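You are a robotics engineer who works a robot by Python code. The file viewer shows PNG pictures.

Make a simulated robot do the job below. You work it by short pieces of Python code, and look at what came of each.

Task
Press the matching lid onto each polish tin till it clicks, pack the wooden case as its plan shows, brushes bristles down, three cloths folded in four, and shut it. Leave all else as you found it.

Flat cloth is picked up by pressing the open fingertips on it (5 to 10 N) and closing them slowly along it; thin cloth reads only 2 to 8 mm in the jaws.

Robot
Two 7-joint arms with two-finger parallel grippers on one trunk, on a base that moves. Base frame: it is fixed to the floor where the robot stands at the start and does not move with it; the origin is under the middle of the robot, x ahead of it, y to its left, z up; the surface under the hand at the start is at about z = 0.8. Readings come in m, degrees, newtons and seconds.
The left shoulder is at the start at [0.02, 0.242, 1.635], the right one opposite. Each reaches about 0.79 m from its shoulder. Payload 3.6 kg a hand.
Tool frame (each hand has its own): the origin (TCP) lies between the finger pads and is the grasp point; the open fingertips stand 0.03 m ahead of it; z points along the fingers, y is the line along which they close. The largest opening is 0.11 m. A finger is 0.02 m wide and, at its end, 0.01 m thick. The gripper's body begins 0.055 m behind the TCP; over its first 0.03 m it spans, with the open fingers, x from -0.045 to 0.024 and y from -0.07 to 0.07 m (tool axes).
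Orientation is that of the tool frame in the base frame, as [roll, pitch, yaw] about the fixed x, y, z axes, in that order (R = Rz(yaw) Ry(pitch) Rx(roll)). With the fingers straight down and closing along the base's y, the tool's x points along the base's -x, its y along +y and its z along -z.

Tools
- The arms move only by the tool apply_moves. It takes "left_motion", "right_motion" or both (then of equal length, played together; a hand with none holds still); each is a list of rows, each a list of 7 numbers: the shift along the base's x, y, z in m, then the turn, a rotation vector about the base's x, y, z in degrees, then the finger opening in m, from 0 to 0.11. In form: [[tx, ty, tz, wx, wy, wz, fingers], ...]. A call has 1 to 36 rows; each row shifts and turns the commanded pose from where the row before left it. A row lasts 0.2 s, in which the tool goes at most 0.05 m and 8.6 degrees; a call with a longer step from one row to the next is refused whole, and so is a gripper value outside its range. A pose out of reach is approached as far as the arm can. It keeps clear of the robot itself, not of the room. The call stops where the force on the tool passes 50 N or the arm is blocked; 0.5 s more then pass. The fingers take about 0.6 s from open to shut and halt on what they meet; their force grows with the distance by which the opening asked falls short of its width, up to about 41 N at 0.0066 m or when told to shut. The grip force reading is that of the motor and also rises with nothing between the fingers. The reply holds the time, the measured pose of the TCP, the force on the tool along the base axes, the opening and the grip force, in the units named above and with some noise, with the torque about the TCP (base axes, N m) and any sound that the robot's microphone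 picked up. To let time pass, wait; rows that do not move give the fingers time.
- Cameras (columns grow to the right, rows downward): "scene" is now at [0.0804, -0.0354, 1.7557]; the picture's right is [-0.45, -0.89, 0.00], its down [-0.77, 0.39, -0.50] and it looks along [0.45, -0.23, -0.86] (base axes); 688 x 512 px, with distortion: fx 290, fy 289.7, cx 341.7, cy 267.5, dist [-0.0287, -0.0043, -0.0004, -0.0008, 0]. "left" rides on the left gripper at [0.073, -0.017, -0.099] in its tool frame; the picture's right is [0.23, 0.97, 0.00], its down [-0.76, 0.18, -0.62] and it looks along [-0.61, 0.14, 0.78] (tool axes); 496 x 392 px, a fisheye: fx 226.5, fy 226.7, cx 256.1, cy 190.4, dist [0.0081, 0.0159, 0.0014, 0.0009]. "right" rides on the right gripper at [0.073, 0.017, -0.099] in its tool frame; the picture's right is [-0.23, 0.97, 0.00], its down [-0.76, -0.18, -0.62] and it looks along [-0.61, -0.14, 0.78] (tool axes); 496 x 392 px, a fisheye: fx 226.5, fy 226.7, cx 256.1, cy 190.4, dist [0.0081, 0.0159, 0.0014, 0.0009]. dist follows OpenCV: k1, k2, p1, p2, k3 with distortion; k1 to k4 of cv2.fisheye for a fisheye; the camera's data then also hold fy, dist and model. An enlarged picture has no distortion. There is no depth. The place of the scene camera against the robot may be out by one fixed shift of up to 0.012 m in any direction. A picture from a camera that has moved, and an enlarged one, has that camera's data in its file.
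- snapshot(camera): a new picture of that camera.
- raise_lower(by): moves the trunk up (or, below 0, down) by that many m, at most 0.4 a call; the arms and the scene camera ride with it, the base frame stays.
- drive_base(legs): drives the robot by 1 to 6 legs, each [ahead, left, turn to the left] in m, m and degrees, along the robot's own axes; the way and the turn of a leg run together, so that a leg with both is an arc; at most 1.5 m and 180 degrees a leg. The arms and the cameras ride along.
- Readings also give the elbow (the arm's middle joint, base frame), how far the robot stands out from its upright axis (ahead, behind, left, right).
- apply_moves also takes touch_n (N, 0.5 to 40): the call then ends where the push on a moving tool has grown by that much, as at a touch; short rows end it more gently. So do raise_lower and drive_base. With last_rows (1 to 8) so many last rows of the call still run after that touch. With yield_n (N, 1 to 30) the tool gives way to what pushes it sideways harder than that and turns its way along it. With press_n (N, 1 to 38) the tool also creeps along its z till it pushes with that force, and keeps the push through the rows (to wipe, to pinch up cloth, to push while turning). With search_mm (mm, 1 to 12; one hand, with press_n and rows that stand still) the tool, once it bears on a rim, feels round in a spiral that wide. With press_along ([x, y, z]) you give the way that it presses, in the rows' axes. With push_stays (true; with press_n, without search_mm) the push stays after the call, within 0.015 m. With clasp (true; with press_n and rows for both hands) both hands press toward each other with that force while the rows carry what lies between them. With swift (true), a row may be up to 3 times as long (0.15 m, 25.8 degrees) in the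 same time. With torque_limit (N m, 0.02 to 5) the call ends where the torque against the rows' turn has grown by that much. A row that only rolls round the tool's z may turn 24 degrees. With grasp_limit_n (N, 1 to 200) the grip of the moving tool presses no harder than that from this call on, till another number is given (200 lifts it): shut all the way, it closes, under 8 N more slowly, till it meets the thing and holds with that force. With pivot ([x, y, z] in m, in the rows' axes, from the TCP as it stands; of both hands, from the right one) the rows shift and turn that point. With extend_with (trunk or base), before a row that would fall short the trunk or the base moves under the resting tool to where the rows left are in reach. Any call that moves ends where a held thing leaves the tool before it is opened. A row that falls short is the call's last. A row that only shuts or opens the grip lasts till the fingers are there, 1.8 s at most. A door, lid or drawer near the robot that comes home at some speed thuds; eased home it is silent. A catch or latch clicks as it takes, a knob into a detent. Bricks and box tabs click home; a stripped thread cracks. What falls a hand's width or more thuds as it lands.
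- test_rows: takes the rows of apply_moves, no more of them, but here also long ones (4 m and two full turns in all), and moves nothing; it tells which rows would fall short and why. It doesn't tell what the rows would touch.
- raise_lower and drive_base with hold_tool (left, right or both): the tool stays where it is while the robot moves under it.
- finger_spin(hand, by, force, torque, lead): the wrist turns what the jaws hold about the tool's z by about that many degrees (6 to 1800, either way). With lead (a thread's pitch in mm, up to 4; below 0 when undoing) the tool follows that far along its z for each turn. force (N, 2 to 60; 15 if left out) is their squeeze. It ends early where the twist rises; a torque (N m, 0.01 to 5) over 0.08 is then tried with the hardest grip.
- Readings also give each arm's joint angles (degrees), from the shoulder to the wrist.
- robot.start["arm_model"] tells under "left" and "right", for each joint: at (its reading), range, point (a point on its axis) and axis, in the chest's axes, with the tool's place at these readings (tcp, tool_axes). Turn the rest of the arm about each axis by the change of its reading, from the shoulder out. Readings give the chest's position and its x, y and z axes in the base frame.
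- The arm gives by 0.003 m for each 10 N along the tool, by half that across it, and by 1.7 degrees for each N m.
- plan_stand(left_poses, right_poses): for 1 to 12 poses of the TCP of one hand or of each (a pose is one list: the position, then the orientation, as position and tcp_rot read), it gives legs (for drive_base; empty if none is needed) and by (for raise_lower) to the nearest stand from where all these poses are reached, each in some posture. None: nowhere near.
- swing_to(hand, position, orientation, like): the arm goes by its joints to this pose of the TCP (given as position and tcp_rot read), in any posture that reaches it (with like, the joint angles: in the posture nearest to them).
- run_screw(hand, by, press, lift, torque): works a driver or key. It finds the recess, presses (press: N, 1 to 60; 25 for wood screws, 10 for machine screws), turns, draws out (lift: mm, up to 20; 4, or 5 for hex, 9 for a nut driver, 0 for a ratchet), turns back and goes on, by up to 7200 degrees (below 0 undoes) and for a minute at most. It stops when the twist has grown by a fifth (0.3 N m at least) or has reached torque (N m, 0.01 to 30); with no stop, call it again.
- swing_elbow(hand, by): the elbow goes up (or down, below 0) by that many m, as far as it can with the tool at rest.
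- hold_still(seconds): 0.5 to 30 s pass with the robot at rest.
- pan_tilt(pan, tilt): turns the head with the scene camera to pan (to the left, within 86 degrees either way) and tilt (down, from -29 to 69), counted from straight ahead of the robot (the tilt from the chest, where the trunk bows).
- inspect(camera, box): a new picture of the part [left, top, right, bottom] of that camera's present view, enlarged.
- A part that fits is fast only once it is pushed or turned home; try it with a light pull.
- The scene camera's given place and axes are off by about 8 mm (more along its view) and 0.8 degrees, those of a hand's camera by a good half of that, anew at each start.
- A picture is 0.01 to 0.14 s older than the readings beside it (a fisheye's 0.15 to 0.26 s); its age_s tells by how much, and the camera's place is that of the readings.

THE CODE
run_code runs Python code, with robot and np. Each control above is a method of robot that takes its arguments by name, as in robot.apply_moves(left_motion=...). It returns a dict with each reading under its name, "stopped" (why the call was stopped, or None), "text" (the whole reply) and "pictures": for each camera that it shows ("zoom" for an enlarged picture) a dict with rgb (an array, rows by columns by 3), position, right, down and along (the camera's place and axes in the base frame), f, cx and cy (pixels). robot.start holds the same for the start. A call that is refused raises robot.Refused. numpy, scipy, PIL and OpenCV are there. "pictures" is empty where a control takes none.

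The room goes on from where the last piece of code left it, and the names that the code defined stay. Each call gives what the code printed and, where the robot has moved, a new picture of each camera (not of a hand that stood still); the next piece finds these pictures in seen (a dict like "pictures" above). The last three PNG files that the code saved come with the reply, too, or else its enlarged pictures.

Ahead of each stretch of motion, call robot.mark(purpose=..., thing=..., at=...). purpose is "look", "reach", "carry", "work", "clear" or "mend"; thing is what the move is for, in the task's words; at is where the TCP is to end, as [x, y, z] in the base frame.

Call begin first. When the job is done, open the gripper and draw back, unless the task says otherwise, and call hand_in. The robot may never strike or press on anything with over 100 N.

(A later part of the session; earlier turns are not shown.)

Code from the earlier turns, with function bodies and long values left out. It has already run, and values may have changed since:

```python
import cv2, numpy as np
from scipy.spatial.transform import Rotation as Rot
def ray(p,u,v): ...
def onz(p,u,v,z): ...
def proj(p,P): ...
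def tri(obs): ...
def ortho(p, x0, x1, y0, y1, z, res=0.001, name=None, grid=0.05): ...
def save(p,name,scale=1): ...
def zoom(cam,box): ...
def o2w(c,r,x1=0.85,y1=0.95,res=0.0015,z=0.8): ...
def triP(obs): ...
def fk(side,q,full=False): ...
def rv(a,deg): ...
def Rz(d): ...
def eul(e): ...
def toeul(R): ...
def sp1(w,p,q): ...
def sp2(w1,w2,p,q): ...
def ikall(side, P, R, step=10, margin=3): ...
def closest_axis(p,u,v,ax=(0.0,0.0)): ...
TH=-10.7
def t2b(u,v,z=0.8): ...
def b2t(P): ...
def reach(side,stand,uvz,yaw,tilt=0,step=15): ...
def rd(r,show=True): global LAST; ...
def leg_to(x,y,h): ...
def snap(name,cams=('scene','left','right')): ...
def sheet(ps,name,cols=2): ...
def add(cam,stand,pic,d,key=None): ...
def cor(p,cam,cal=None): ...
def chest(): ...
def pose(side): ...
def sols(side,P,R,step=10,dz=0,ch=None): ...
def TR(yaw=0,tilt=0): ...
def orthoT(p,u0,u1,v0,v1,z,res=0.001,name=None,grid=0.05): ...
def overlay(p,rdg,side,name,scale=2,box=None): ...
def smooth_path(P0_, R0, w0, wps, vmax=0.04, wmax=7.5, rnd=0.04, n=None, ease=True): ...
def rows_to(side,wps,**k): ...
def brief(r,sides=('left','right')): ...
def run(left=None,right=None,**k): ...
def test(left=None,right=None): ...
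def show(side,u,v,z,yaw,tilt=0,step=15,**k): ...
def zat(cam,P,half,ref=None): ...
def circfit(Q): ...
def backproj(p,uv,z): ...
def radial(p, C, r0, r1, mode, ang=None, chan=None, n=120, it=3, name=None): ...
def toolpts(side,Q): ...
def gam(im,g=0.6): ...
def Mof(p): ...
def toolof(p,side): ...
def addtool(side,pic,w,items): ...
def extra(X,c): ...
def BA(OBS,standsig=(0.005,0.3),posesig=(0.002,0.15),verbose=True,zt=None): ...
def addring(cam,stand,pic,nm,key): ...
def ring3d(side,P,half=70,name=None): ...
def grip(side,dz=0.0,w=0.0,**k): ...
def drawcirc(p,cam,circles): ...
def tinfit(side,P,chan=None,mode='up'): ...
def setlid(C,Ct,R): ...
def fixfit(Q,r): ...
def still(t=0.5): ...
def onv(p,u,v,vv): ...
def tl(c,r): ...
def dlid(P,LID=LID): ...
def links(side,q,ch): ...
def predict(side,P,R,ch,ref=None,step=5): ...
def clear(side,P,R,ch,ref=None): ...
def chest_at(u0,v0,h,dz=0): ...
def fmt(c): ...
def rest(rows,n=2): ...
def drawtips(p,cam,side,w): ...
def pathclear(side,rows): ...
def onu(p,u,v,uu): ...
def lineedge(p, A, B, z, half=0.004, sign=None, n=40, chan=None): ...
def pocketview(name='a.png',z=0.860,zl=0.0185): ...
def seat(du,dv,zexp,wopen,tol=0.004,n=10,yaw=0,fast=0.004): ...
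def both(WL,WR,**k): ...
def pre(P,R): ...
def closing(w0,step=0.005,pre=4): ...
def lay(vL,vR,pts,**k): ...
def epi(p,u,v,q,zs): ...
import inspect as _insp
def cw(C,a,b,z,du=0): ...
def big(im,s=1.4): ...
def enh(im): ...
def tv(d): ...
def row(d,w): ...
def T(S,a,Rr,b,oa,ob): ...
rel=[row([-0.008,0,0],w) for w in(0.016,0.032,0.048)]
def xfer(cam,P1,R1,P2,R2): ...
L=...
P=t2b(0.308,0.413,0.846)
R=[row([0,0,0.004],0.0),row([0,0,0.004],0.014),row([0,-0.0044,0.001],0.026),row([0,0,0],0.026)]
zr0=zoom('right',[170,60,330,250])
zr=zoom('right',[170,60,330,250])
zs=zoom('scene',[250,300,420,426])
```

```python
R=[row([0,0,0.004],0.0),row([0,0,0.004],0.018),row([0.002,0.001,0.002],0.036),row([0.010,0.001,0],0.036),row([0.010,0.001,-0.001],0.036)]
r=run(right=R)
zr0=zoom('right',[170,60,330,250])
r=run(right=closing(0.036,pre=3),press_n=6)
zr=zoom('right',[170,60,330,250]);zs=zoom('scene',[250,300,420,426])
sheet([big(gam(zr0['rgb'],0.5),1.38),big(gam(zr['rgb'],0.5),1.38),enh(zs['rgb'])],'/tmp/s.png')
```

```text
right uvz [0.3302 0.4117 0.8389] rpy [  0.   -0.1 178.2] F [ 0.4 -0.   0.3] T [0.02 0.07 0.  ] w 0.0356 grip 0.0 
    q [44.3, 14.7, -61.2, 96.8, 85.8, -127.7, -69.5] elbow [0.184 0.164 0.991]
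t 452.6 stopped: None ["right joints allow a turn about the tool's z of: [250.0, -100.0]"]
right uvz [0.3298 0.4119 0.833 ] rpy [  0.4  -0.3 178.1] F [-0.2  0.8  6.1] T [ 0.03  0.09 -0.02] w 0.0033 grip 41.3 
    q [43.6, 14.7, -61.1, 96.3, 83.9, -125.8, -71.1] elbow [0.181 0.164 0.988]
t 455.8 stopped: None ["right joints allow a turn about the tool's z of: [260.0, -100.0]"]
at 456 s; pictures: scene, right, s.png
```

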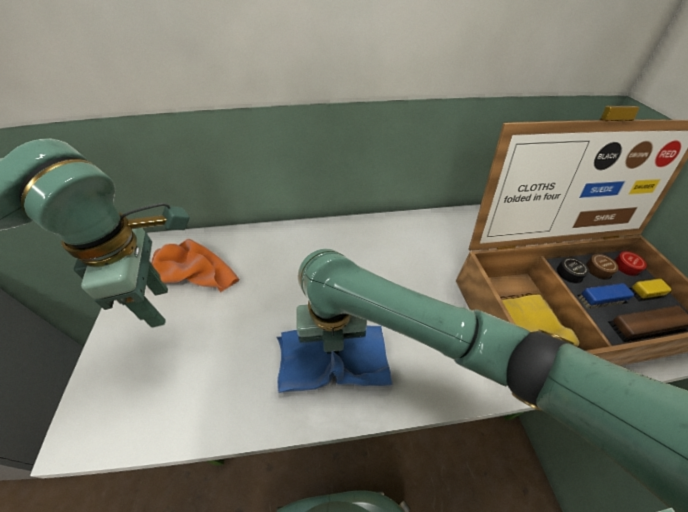

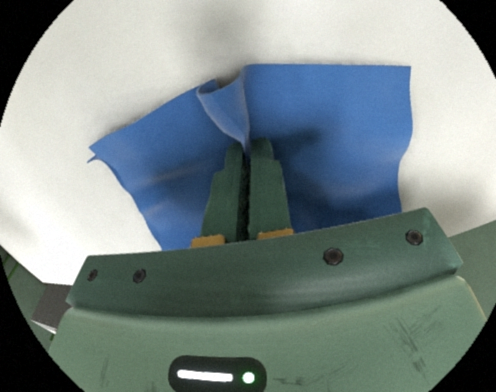

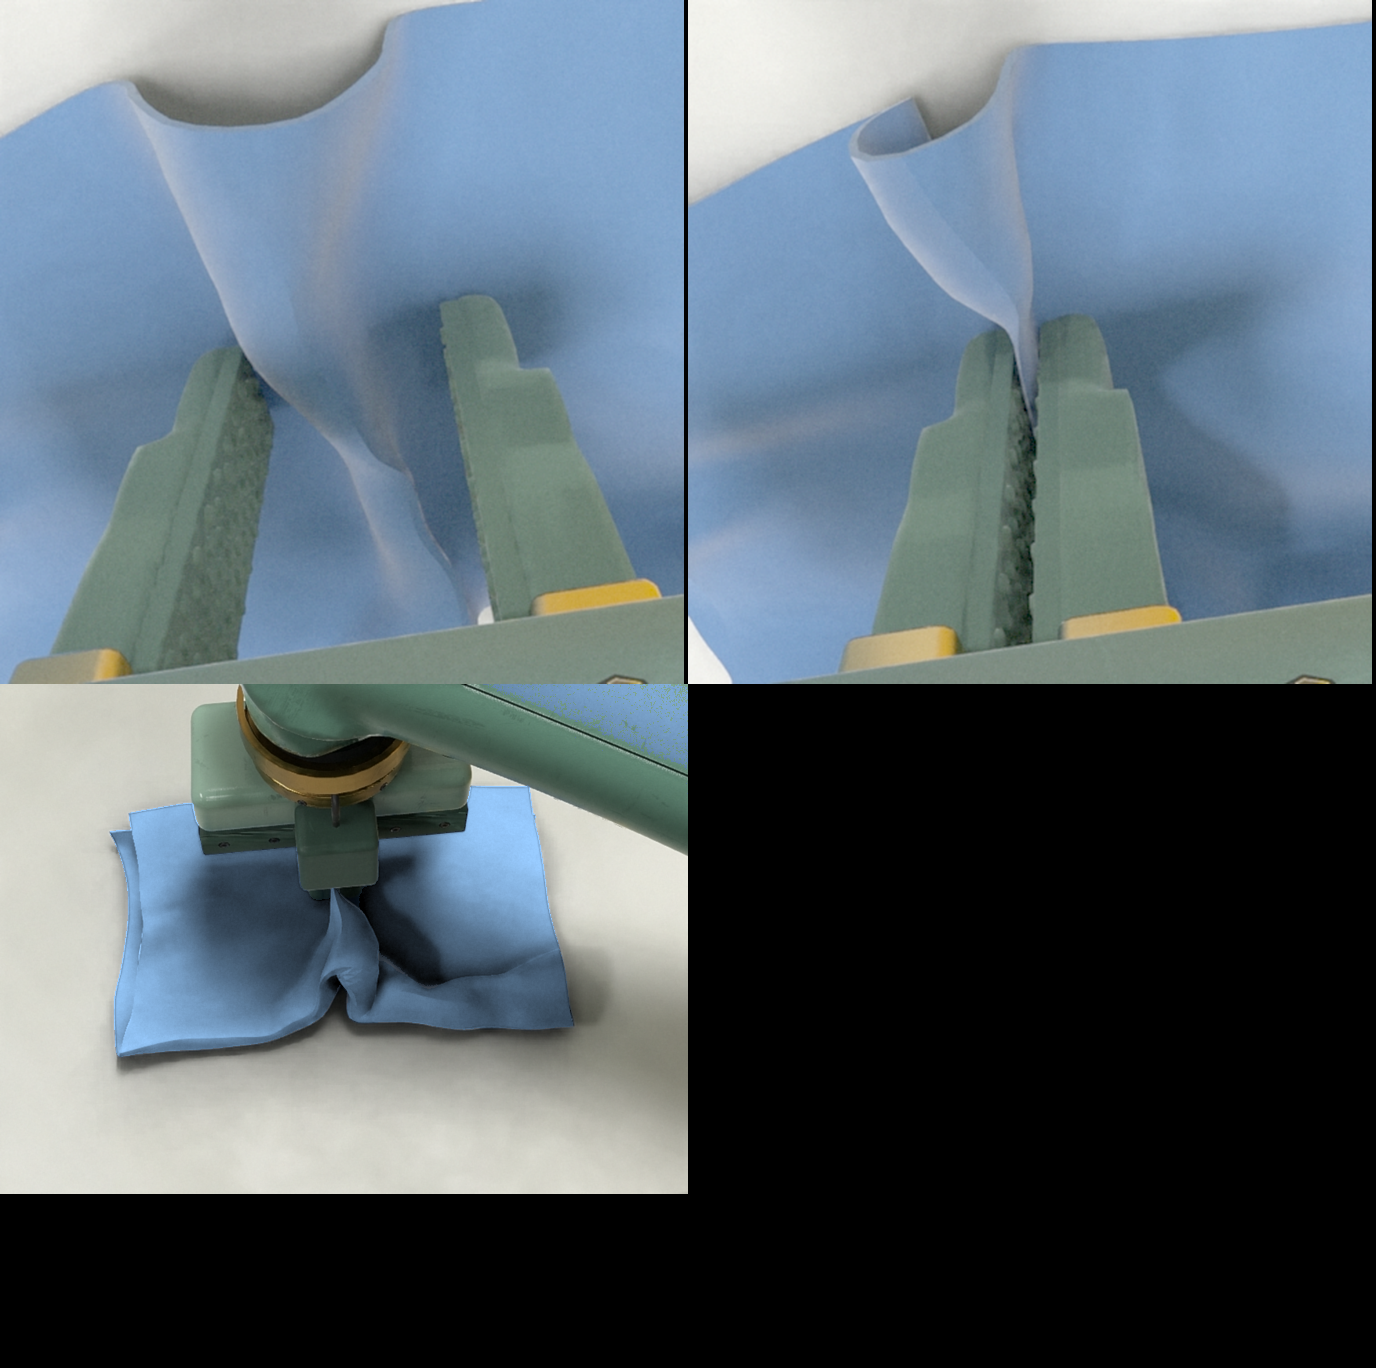

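```python
robot.mark(purpose='work',thing='blue cloth (second fold)',at=list(map(float,t2b(0.325,0.40,1.0))))
R=rest(rows_to('right',[(t2b(0.328,0.412,0.93),None,0.0),(t2b(0.324,0.405,0.985),TR(175),0.0)],vmax=0.014,rnd=0.03),3)
r=run(right=R)
zr=zoom('right',[130,0,370,240]);zs=zat('scene',t2b(0.32,0.405,0.90),55)
sheet([big(gam(zr['rgb']),1.38),gam(zs['rgb'])],'/tmp/s.png')
```

```text
right uvz [0.3241 0.4053 0.9829] rpy [ -0.3  -0.1 174.8] F [ 0.3 -0.  -0.2] T [0.02 0.06 0.01] w 0.0033 grip 40.8 
    q [69.2, 20.4, -69.2, 110.1, 121.2, -138.3, -40.4] elbow [0.256 0.136 1.096]
t 459.1 stopped: None ["right joints allow a turn about the tool's z of: [270.0, -140.0]"]
at 460 s; pictures: scene, right, s.png
```

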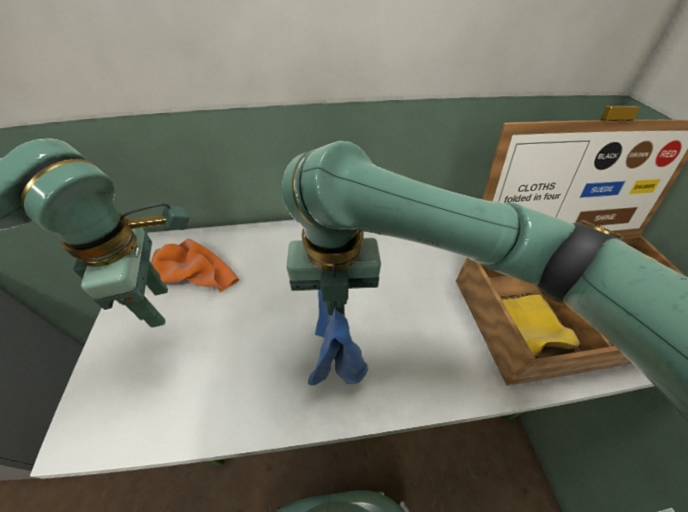

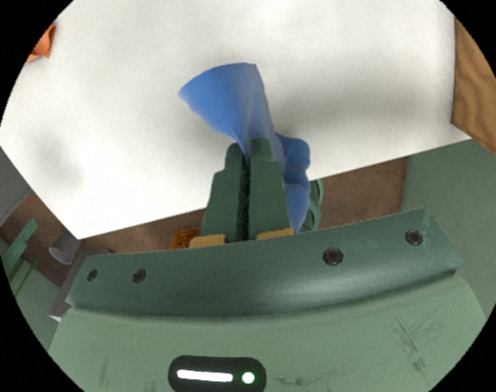

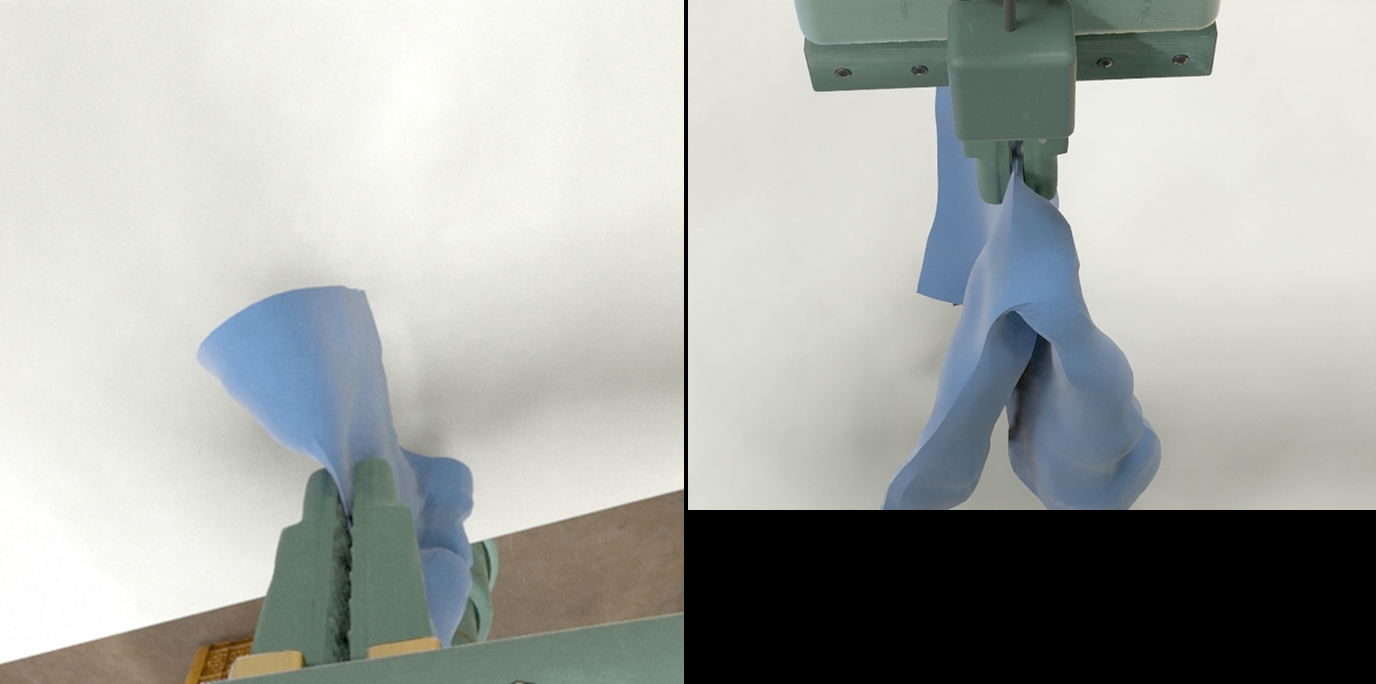

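```python
zsA=zoom('scene',[280,290,400,395]);VA=dict(S=cor(zsA,'scene'),P=pose('right')[0].copy(),R=pose('right')[1].copy())
robot.mark(purpose='carry',thing='blue cloth',at=list(map(float,t2b(0.30,0.01,1.05))))
R=rest(rows_to('right',[(t2b(0.315,0.36,1.03),None,0.0),(t2b(0.305,0.22,1.055),TR(110),0.0)],vmax=0.022,rnd=0.04),4)
if test(right=R): r=run(right=R)
zr=zoom('right',[130,0,370,240]);zs=zat('scene',t2b(0.30,0.225,0.96),70)
sheet([gam(zsA['rgb']),gam(zs['rgb']),big(gam(zr['rgb']),1.0)],'/tmp/s.png')
```

```text
TEST: every row is in reach
right uvz [0.3053 0.2198 1.0547] rpy [  0.   -0.1 110.3] F [ 0.5 -0.1  0. ] T [0.01 0.08 0.05] w 0.003 grip 40.9 
    q [82.4, 57.6, -69.6, 126.6, 133.7, -126.6, 2.3] elbow [ 0.171 -0.03   1.19 ]
t 463.5 stopped: None ["right joints allow a turn about the tool's z of: [200.0, -200.0]"]
at 464 s; pictures: scene, right, s.png
```

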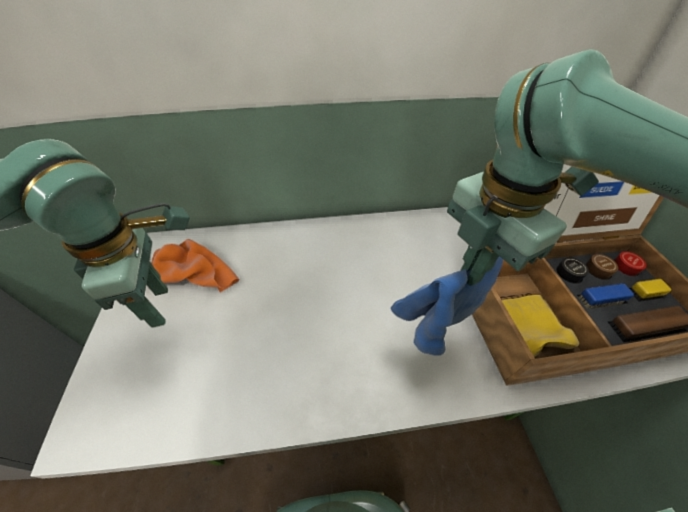

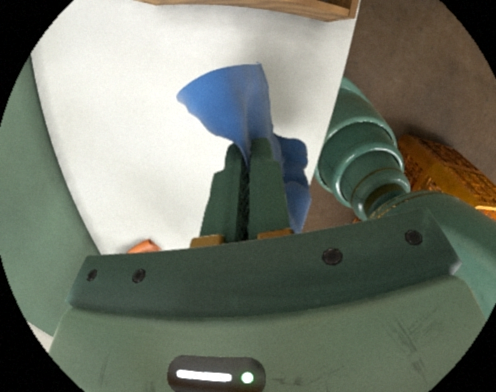

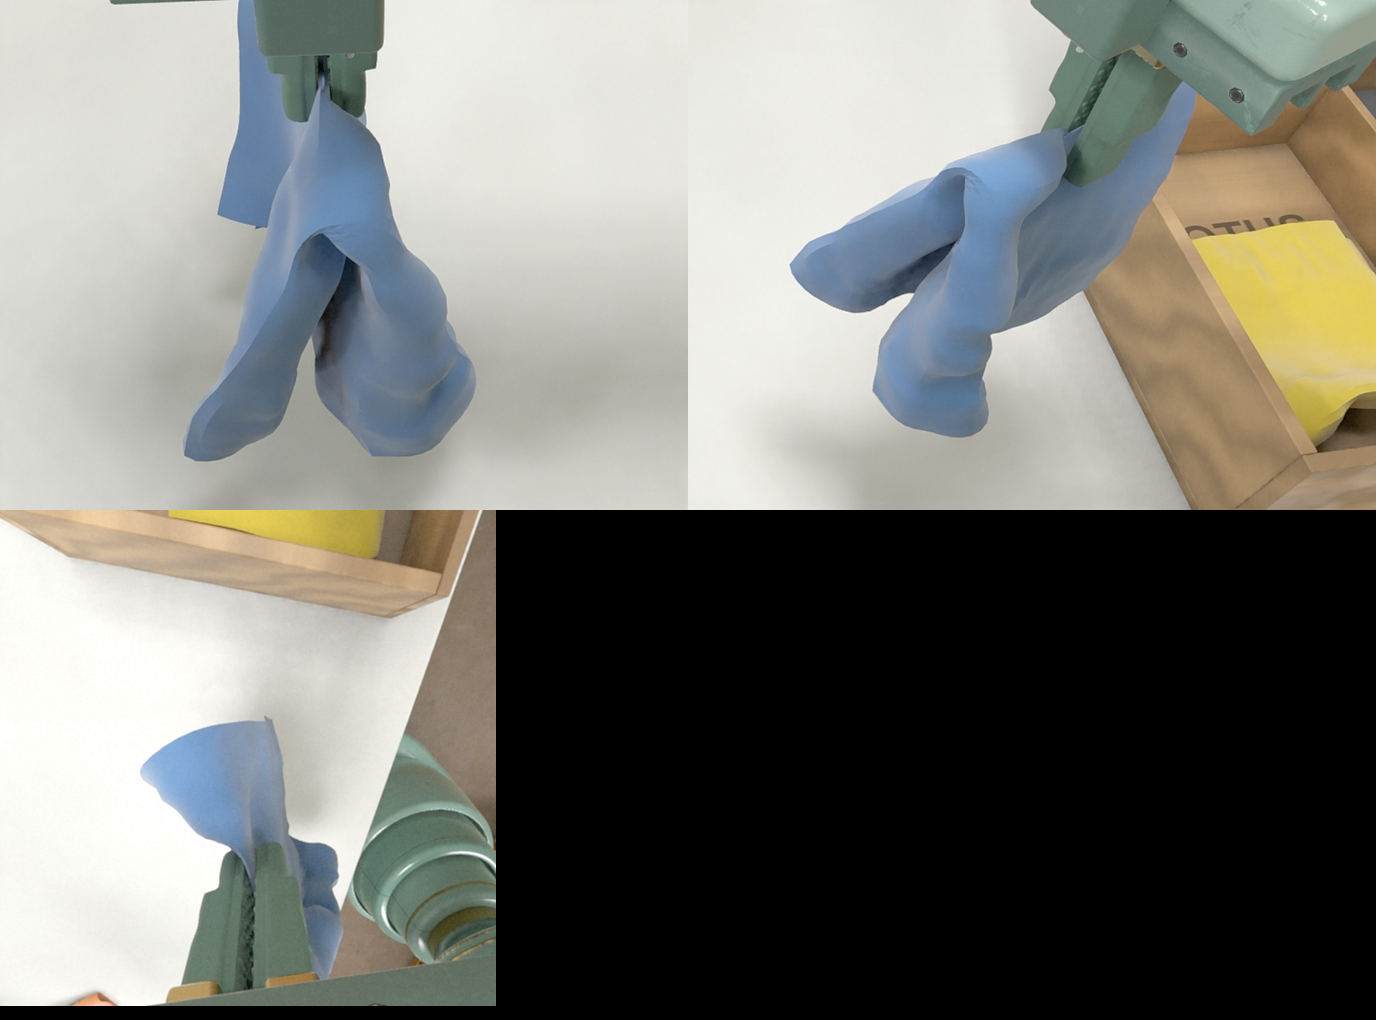

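```python
P2,Rm2=pose('right');Sa=xfer(VA['S'],VA['P'],VA['R'],P2,Rm2);Sb=cor(zs,'scene');Rr=cor(zr,'right')
def rel90(X):
    d=TR(90)@Rm2.T@(X-P2);return (Rz(-TH)@d).round(3)
for k,a,b in [('crease end far',(185,450),(791-688,265)),('crease end near',(372,455),(874-688,390)),('folded corner',(325,230),(962-688,168)),('near bulge',(470,400),(985-688,410))]:
    X,res=tri([(Sa,*a),(Sb,*b)]);print(k,rel90(X),res.round(4))
X,res=tri([(Sb,1083-688,290),(Rr,268,208)]);print('free corner near',rel90(X),res.round(4))
X,res=tri([(Sa,218,214),(Sb,1083-688,290)]);print('free corner?',rel90(X),res.round(4))
for z in(0.90,0.92,0.94): print(z,rel90(onz(Sa,218,214,z)),rel90(onz(Rr,268,208,z)))
for z in(1.0,1.02,1.04): print('ridge end',z,rel90(onz(Rr,141,260,z)))
```

```text
crease end far [ 0.055  0.082 -0.129] [0.0011 0.0011]
crease end near [-0.009  0.08  -0.145] [0. 0.]
folded corner [ 0.005  0.062 -0.011] [0.0001 0.0001]
near bulge [-0.045  0.068 -0.111] [0.0068 0.0068]
free corner near [-0.014 -0.04  -0.145] [0.0001 0.0001]
free corner? [ 0.036 -0.096 -0.255] [0.0294 0.0294]
0.9 [ 0.048 -0.02  -0.155] [-0.014 -0.038 -0.155]
0.92 [ 0.046 -0.01  -0.135] [-0.014 -0.041 -0.135]
0.94 [ 0.044  0.001 -0.115] [-0.015 -0.043 -0.115]
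ridge end 1.0 [ 0.042 -0.043 -0.055]
ridge end 1.02 [ 0.034 -0.046 -0.035]
ridge end 1.04 [ 0.026 -0.05  -0.015]
at 464 s; pictures: none, as the robot has not moved
```

```python
vb=-0.003
wp=[(t2b(0.20,0.09,1.06),TR(95),0.0),(t2b(0.148,vb,1.035),TR(90),0.0),(t2b(0.17,vb,1.008),None,0.0),(t2b(0.245,vb,0.998),None,0.0),(t2b(0.30,vb,0.968),None,0.0),(t2b(0.34,vb,0.928),None,0.0),(t2b(0.368,vb,0.882),None,0.0)]
R=rest(rows_to('right',wp,vmax=0.022,rnd=0.025),3)
print(len(R),test(right=R));print(pathclear('right',R).min(0))
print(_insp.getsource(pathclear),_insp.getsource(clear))
```

```text
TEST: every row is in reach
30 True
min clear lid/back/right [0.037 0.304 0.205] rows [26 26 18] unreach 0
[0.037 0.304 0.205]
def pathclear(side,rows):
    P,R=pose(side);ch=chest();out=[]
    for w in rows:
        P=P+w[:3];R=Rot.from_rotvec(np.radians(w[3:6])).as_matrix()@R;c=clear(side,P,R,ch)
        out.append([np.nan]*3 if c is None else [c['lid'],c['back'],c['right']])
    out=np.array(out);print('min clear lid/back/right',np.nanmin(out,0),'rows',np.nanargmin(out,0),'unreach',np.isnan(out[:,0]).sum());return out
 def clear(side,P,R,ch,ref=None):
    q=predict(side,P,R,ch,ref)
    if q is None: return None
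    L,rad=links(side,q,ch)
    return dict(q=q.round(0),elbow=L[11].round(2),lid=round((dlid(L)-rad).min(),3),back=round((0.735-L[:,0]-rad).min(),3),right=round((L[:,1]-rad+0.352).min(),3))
at 464 s; pictures: scene
```

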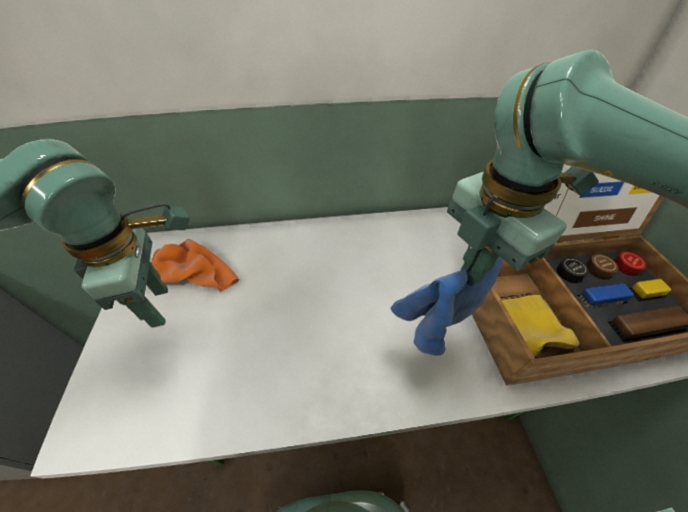

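```python
robot.mark(purpose='carry',thing='blue cloth (into the cloth bay)',at=list(map(float,t2b(0.368,vb,0.882))))
R=rest(rows_to('right',wp[:5],vmax=0.022,rnd=0.025),2)
r=run(right=R)
zs=zoom('scene',[450,240,630,400]);zr=zoom('right',[110,0,400,260])
sheet([big(gam(zs['rgb']),1.0),big(gam(zr['rgb']),1.38)],'/tmp/s.png')
```

```text
right uvz [ 0.3006 -0.0037  0.9683] rpy [ 0.1  0.3 89.8] F [ 0.1 -0.1  0. ] T [0.01 0.02 0.04] w 0.003 grip 41.0 
    q [74.0, 86.6, -79.0, 109.9, 113.6, -95.1, -37.5] elbow [ 0.029 -0.091  1.213]
t 468.4 stopped: None ["right joints allow a turn about the tool's z of: [210.0, -130.0]"]
at 469 s; pictures: scene, right, s.png
```

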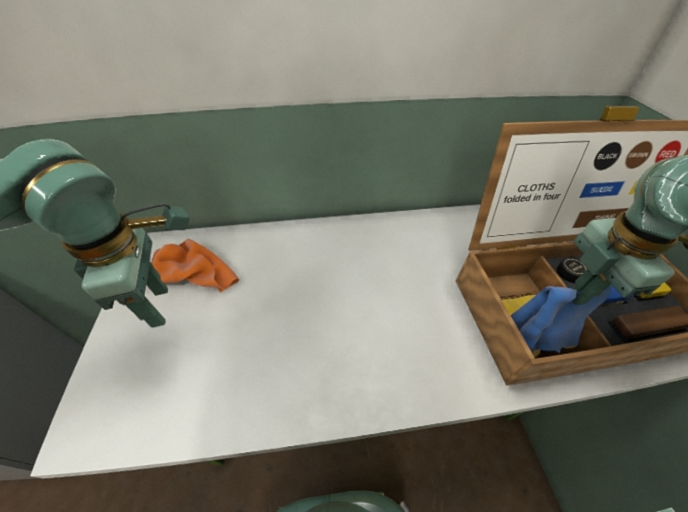

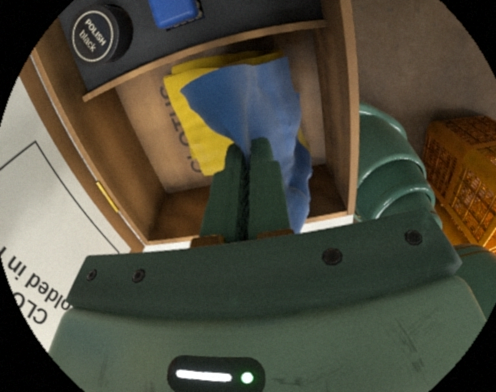

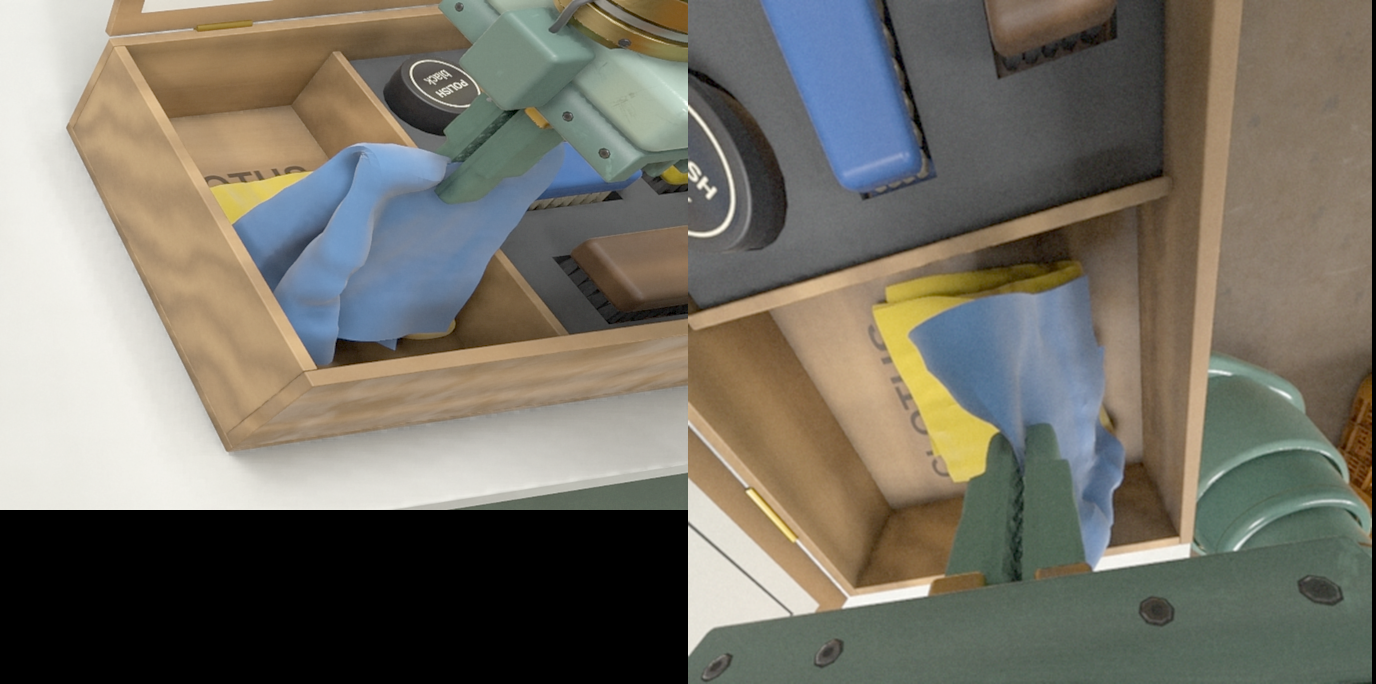

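```python
S=cor(zs,'scene');Rr=cor(zr,'right')
def onv(p,a,b,v):
    o=b2t(np.array(p['position']));d=Rz(-TH)@ray(p,a,b);return (o+d*(v-o[1])/d[1]).round(3)
for k,a in [('folded corner',(355,145)),('far crease',(232,226)),('gap',(262,265)),('near crease',(280,300)),('near bulge',(333,355))]:
    print(k,[onv(S,*a,v).tolist() for v in(0.06,0.08)])
print([onv(S,395,349,v).tolist() for v in(-0.02,0.0,0.02)])
X,res=tri([(S,450,330),(Rr,(1088-688)/1.38,278/1.38)]);print('near free corner',b2t(X),res)
X,res=tri([(S,395,349),(Rr,(1104-688)/1.38,347/1.38)]);print('other corner',b2t(X),res)
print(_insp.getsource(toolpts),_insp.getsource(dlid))
```

```text
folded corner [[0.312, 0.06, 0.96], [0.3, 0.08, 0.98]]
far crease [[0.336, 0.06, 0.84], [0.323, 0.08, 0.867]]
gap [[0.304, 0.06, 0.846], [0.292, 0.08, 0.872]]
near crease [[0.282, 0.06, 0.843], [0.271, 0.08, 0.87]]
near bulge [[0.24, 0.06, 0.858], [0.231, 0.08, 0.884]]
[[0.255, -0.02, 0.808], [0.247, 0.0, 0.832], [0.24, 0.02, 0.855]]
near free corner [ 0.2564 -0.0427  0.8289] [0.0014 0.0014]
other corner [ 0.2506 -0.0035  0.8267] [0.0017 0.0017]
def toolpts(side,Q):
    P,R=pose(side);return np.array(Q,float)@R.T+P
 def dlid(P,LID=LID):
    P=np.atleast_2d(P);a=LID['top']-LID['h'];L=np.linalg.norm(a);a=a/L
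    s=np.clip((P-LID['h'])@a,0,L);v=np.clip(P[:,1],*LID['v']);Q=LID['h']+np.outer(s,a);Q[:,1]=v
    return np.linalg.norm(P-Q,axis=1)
at 469 s; pictures: none, as the robot has not moved
```

```python
def lean(a,yaw=90):
    ax=Rz(TH)@np.array([0,1.0,0]);return Rot.from_rotvec(-np.radians(a)*ax).as_matrix()@TR(yaw)
wp=[(t2b(0.272,vb,0.962),None,0.0),(t2b(0.278,vb,0.946),None,0.0),(t2b(0.325,vb,0.932),lean(4),0.0),(t2b(0.362,vb,0.908),lean(11),0.0),(t2b(0.388,vb,0.88),lean(17),0.0)]
R=rest(rows_to('right',wp,vmax=0.014,rnd=0.012),2)
ok=test(right=R);print(len(R),pathclear('right',R).min(0))
if ok:
    r=run(right=R)
    zs=zoom('scene',[450,230,630,390]);zr=zoom('right',[110,0,400,260])
    sheet([big(gam(zs['rgb']),1.0),big(gam(zr['rgb']),1.38)],'/tmp/s.png')
```

```text
TEST: every row is in reach
min clear lid/back/right [0.039 0.303 0.206] rows [13 13  1] unreach 0
16 [0.039 0.303 0.206]
right uvz [ 0.3881 -0.0028  0.8795] rpy [16.7 -0.2 90.2] F [-0.  -0.3 -0.3] T [0.04 0.07 0.03] w 0.003 grip 40.8 
    q [68.3, 75.5, -86.2, 96.1, 88.4, -61.2, -47.1] elbow [ 0.079 -0.077  1.177]
t 473.6 stopped: None ["right joints allow a turn about the tool's z of: [210.0, -120.0]"]
at 474 s; pictures: scene, right, s.png
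```

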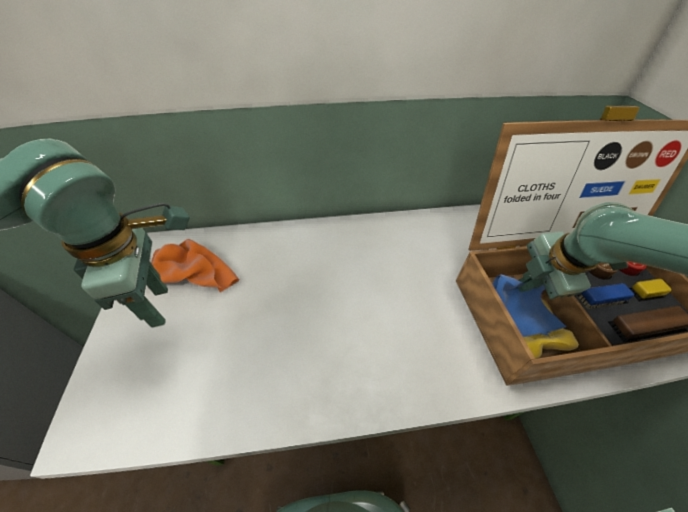

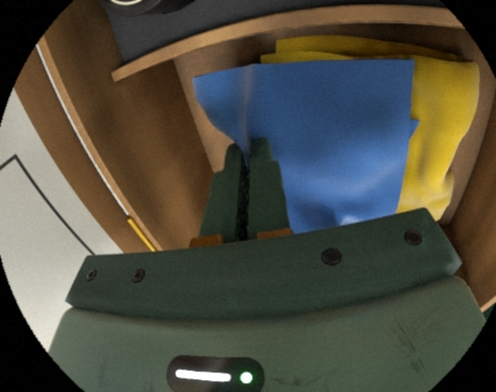

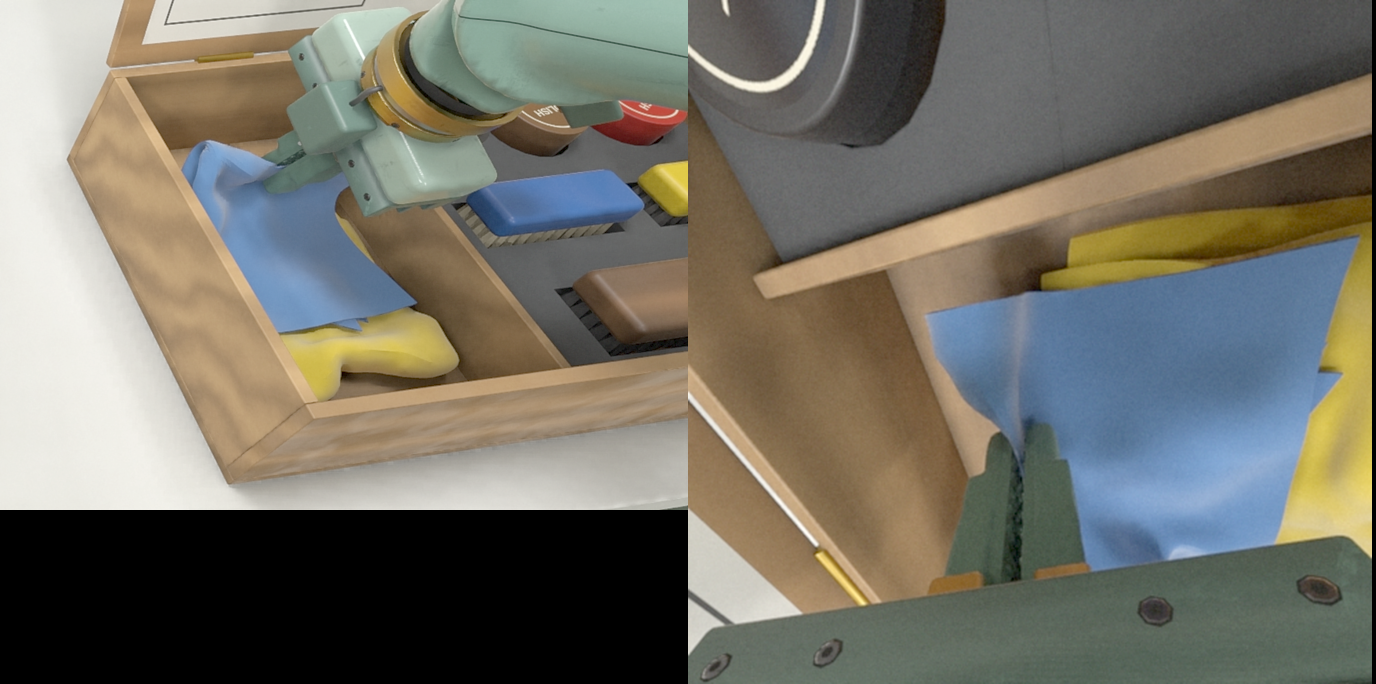

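```python
robot.mark(purpose='clear',thing='blue cloth',at=list(map(float,t2b(0.32,0.04,1.0))))
relb=[row([0.004,0,-0.002],w) for w in(0.016,0.03,0.042)]
PR1=pose('right')[0]+np.sum([r_[:3] for r_ in relb],0)
R2=smooth_path(PR1,pose('right')[1],0.042,[(PR1+tv([-0.014,0,0.06]),None,None),(t2b(0.335,0.04,1.0),TR(90),0.05)],vmax=0.022,rnd=0.02)
R=rest(relb+R2,2)
ok=test(right=R);print(len(R),pathclear('right',R).min(0))
if ok:
    r=run(right=R)
    zs=zoom('scene',[450,230,630,390]);zr=zoom('right',[100,0,400,260])
    sheet([big(gam(zs['rgb']),1.0),big(gam(zr['rgb']),1.38)],'/tmp/s.png')
```

```text
TEST: every row is in reach
min clear lid/back/right [0.025 0.29  0.218] rows [2 2 6] unreach 0
14 [0.025 0.29  0.218]
right uvz [0.3346 0.0404 1.0008] rpy [ 0.1 -0.1 89.8] F [ 0.4 -0.1  0.3] T [0.04 0.08 0.  ] w 0.0512 grip 0.0 
    q [82.7, 78.6, -80.7, 109.5, 119.0, -105.1, -25.8] elbow [ 0.072 -0.082  1.209]
t 476.5 stopped: None ["right joints allow a turn about the tool's z of: [200.0, -150.0]"]
at 477 s; pictures: scene, right, s.png
```

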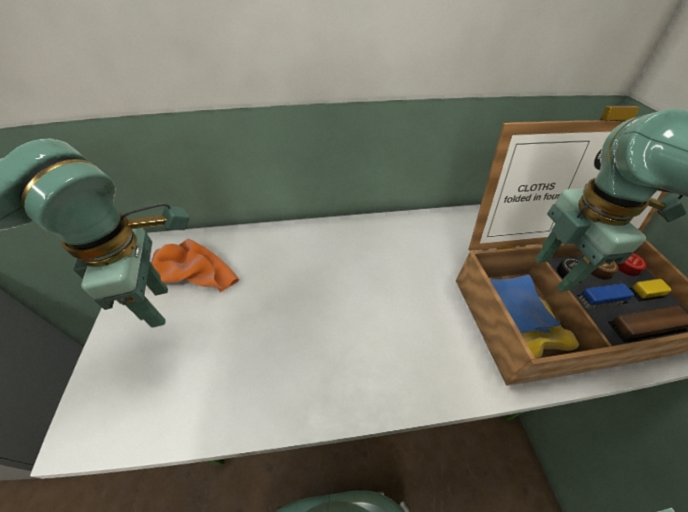

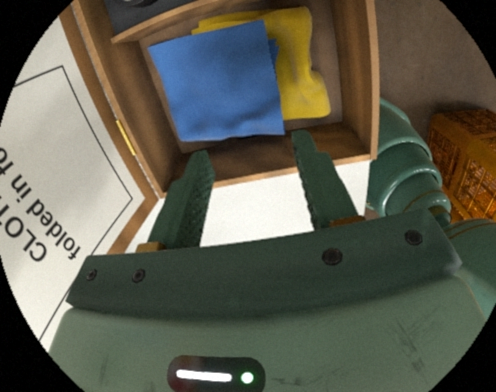

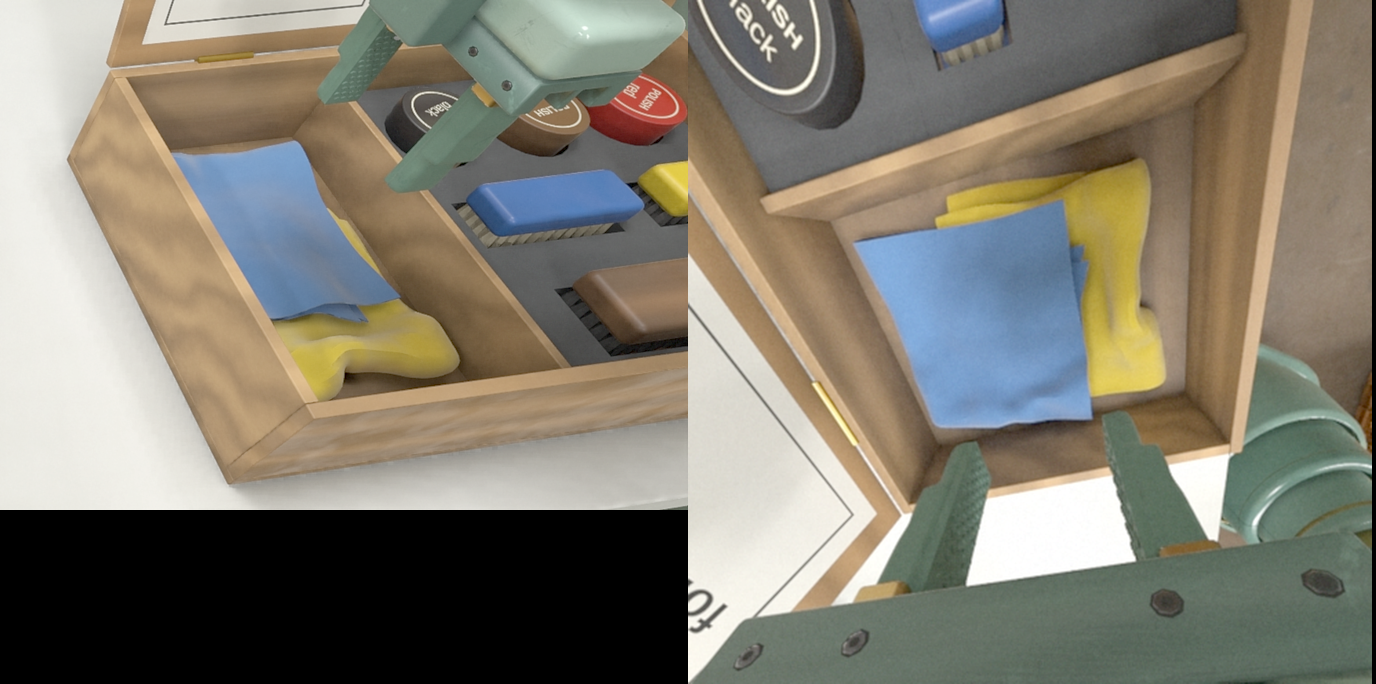

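```python
S=cor(zs,'scene');Rr=cor(zr,'right')
for k,a,b in [('far right',(298,141),(856,240)),('near right',(400,298),(1064,201)),('inner corner',(366,322),(1087,262))]:
    X,res=tri([(S,*a),(Rr,(b[0]-688)/1.38,b[1]/1.38)]);print(k,b2t(X).round(3),res.round(4))
for k,b in [('far left',(935,425)),('near left',(1091,418))]:
    print(k,[b2t(onz(Rr,(b[0]-688)/1.38,b[1]/1.38,z)).round(3).tolist() for z in (0.83,0.85)])
zo=zoom('scene',[130,225,250,305]);zl=zoom('left',[20,0,190,170])
sheet([big(gam(zo['rgb'],0.8),1.5),big(gam(zl['rgb'],0.8),1.5)],'/tmp/s.png',cols=1)
orthoT(cor(zl,'left'),0.44,0.72,0.58,0.90,0.806,res=0.0004,name='/tmp/o_l.png',grid=0.02)
orthoT(cor(zo,'scene'),0.44,0.72,0.58,0.90,0.806,res=0.0004,name='/tmp/o_s.png',grid=0.02)
```

```text
far right [ 0.438 -0.056  0.821] [0.0019 0.0019]
near right [ 0.303 -0.044  0.824] [0.0014 0.0014]
inner corner [ 0.292 -0.012  0.823] [0.0033 0.0033]
far left [[0.442, 0.073, 0.83], [0.433, 0.066, 0.85]]
near left [[0.309, 0.097, 0.83], [0.31, 0.088, 0.85]]
at 477 s; pictures: s.png, o_l.png, o_s.png
```

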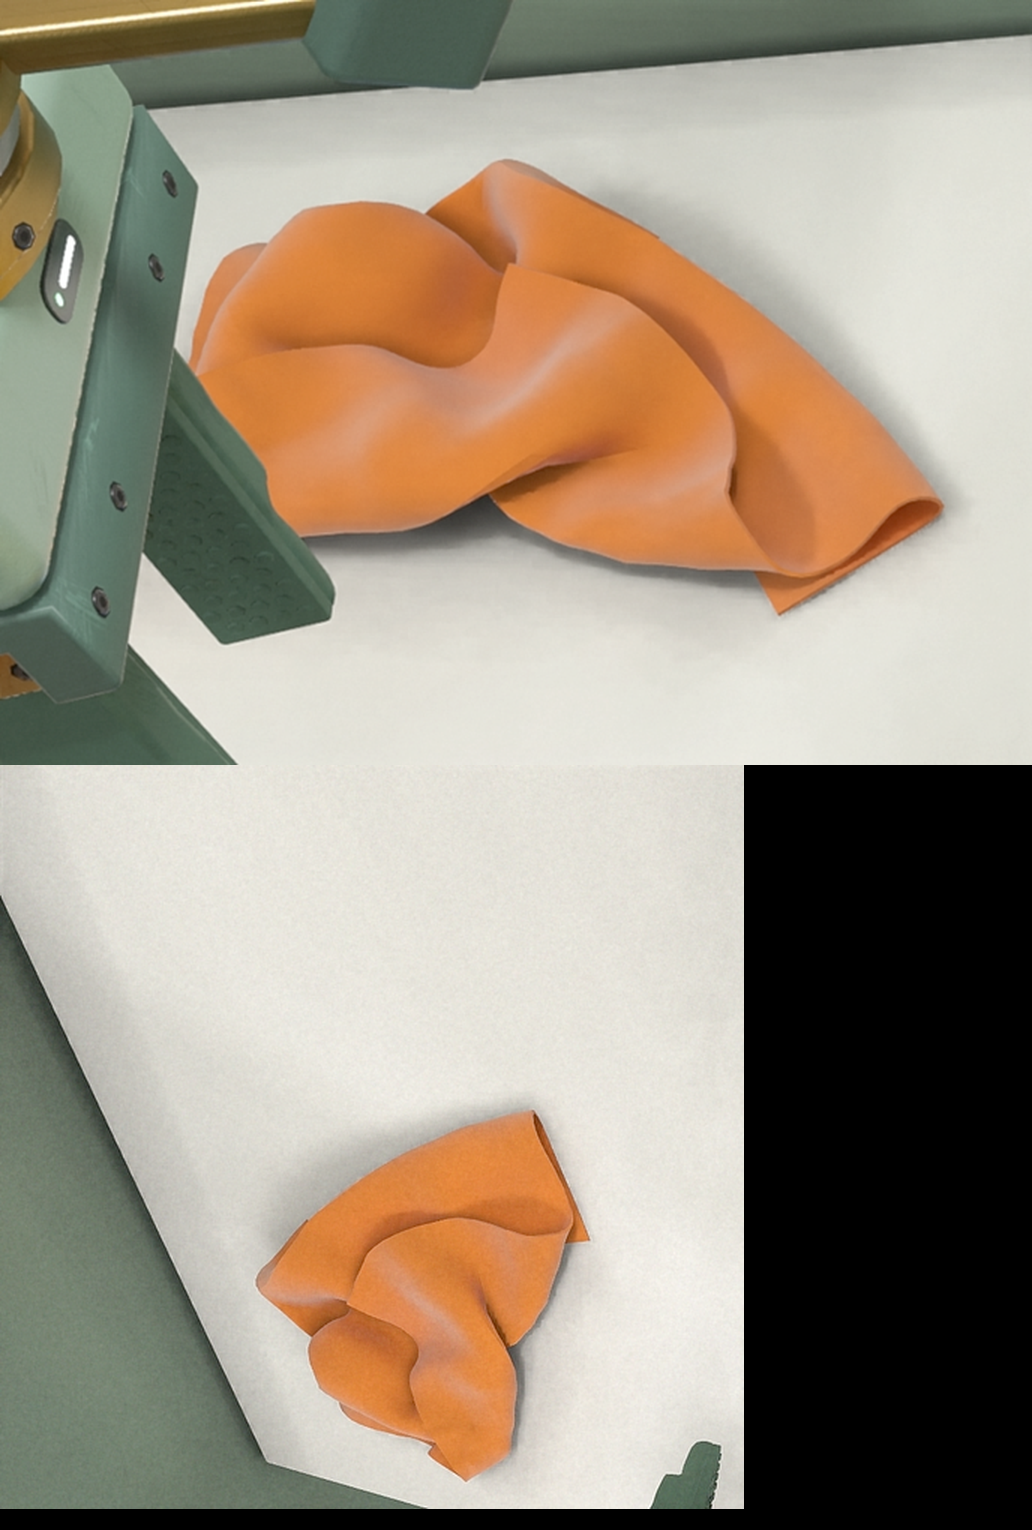

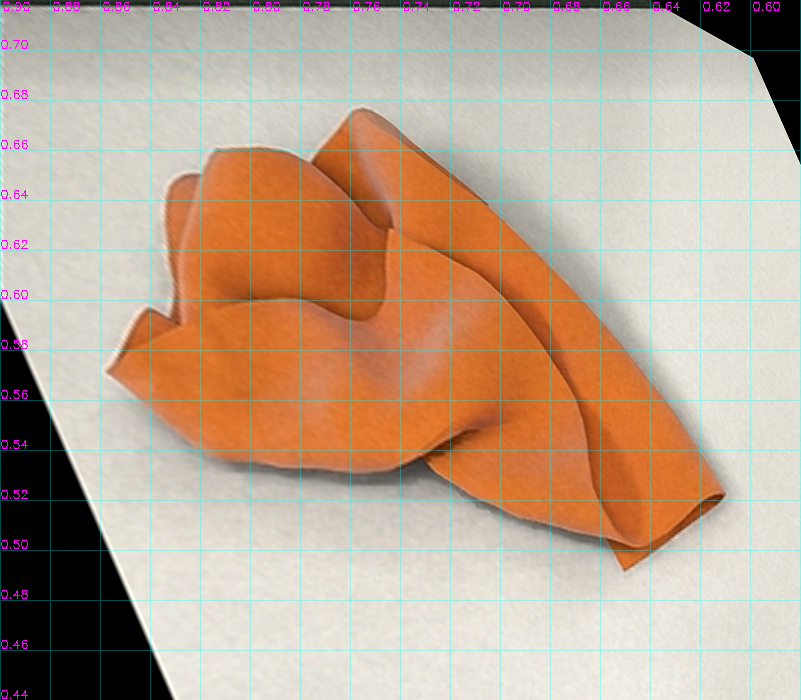

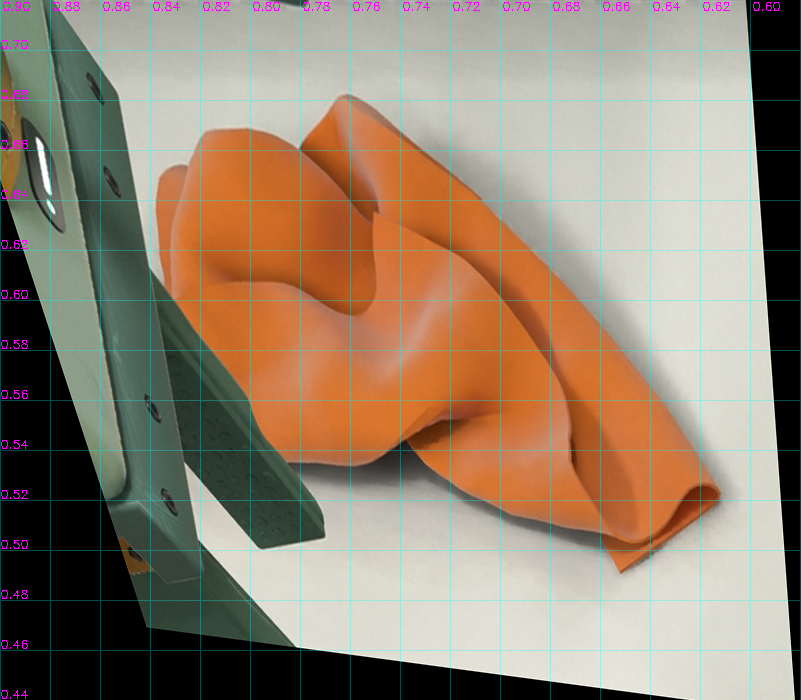

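```python
for tl in(-20,-30,-38):
    R1=TR(146,tl)
    L=rows_to('left',[(t2b(0.555,0.745,0.925),R1,0.06),(t2b(0.585,0.73,0.838),R1,0.06)],vmax=0.03)
    print(tl,len(L),test(left=L),R1[:,2].round(2))
```

```text
TEST: every row is in reach
-20 12 True [ 0.24 -0.24 -0.94]
TEST: every row is in reach
-30 12 True [ 0.36 -0.35 -0.87]
TEST: every row is in reach
-38 13 True [ 0.44 -0.43 -0.79]
at 477 s; pictures: scene
```

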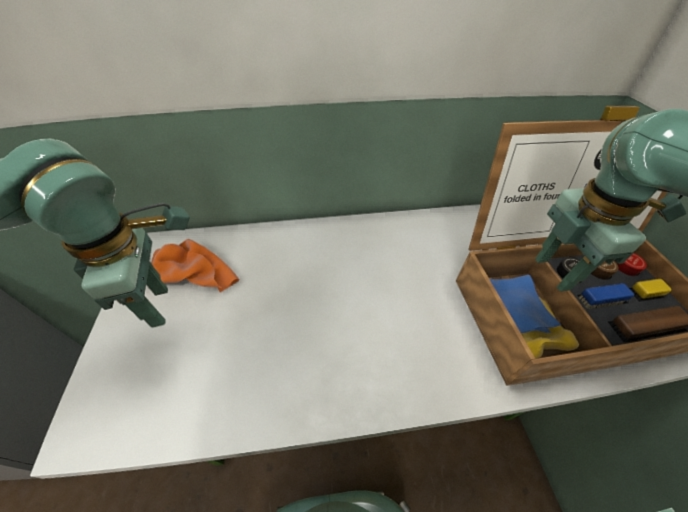

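```python
RO=TR(146,-22)
robot.mark(purpose='reach',thing='orange cloth (top corner)',at=list(map(float,t2b(0.585,0.73,0.84))))
L=rest(rows_to('left',[(t2b(0.563,0.745,0.925),RO,0.06)],vmax=0.032),2)
r=run(left=L)
zl2=zoom('left',[120,40,400,260]);zo2=zoom('scene',[130,225,250,305])
sheet([big(gam(zl2['rgb'],0.8),1.5),big(gam(zo2['rgb'],0.8),1.5)],'/tmp/s.png',cols=1)
orthoT(cor(zl2,'left'),0.44,0.72,0.58,0.90,0.82,res=0.0004,name='/tmp/o_l.png',grid=0.02)
```

```text
left uvz [0.5625 0.7448 0.9246] rpy [  0.3 -21.8 145.8] F [0.8 0.1 0.1] T [-0.01  0.1  -0.02] w 0.0607 grip 0.1 
    q [82.7, 38.9, -89.3, 63.1, -110.3, 66.3, -29.1] elbow [0.236 0.875 1.164]
t 478.9 stopped: None ["left joints allow a turn about the tool's z of: [140.0, -210.0]"]
at 479 s; pictures: scene, left, s.png, o_l.png
```

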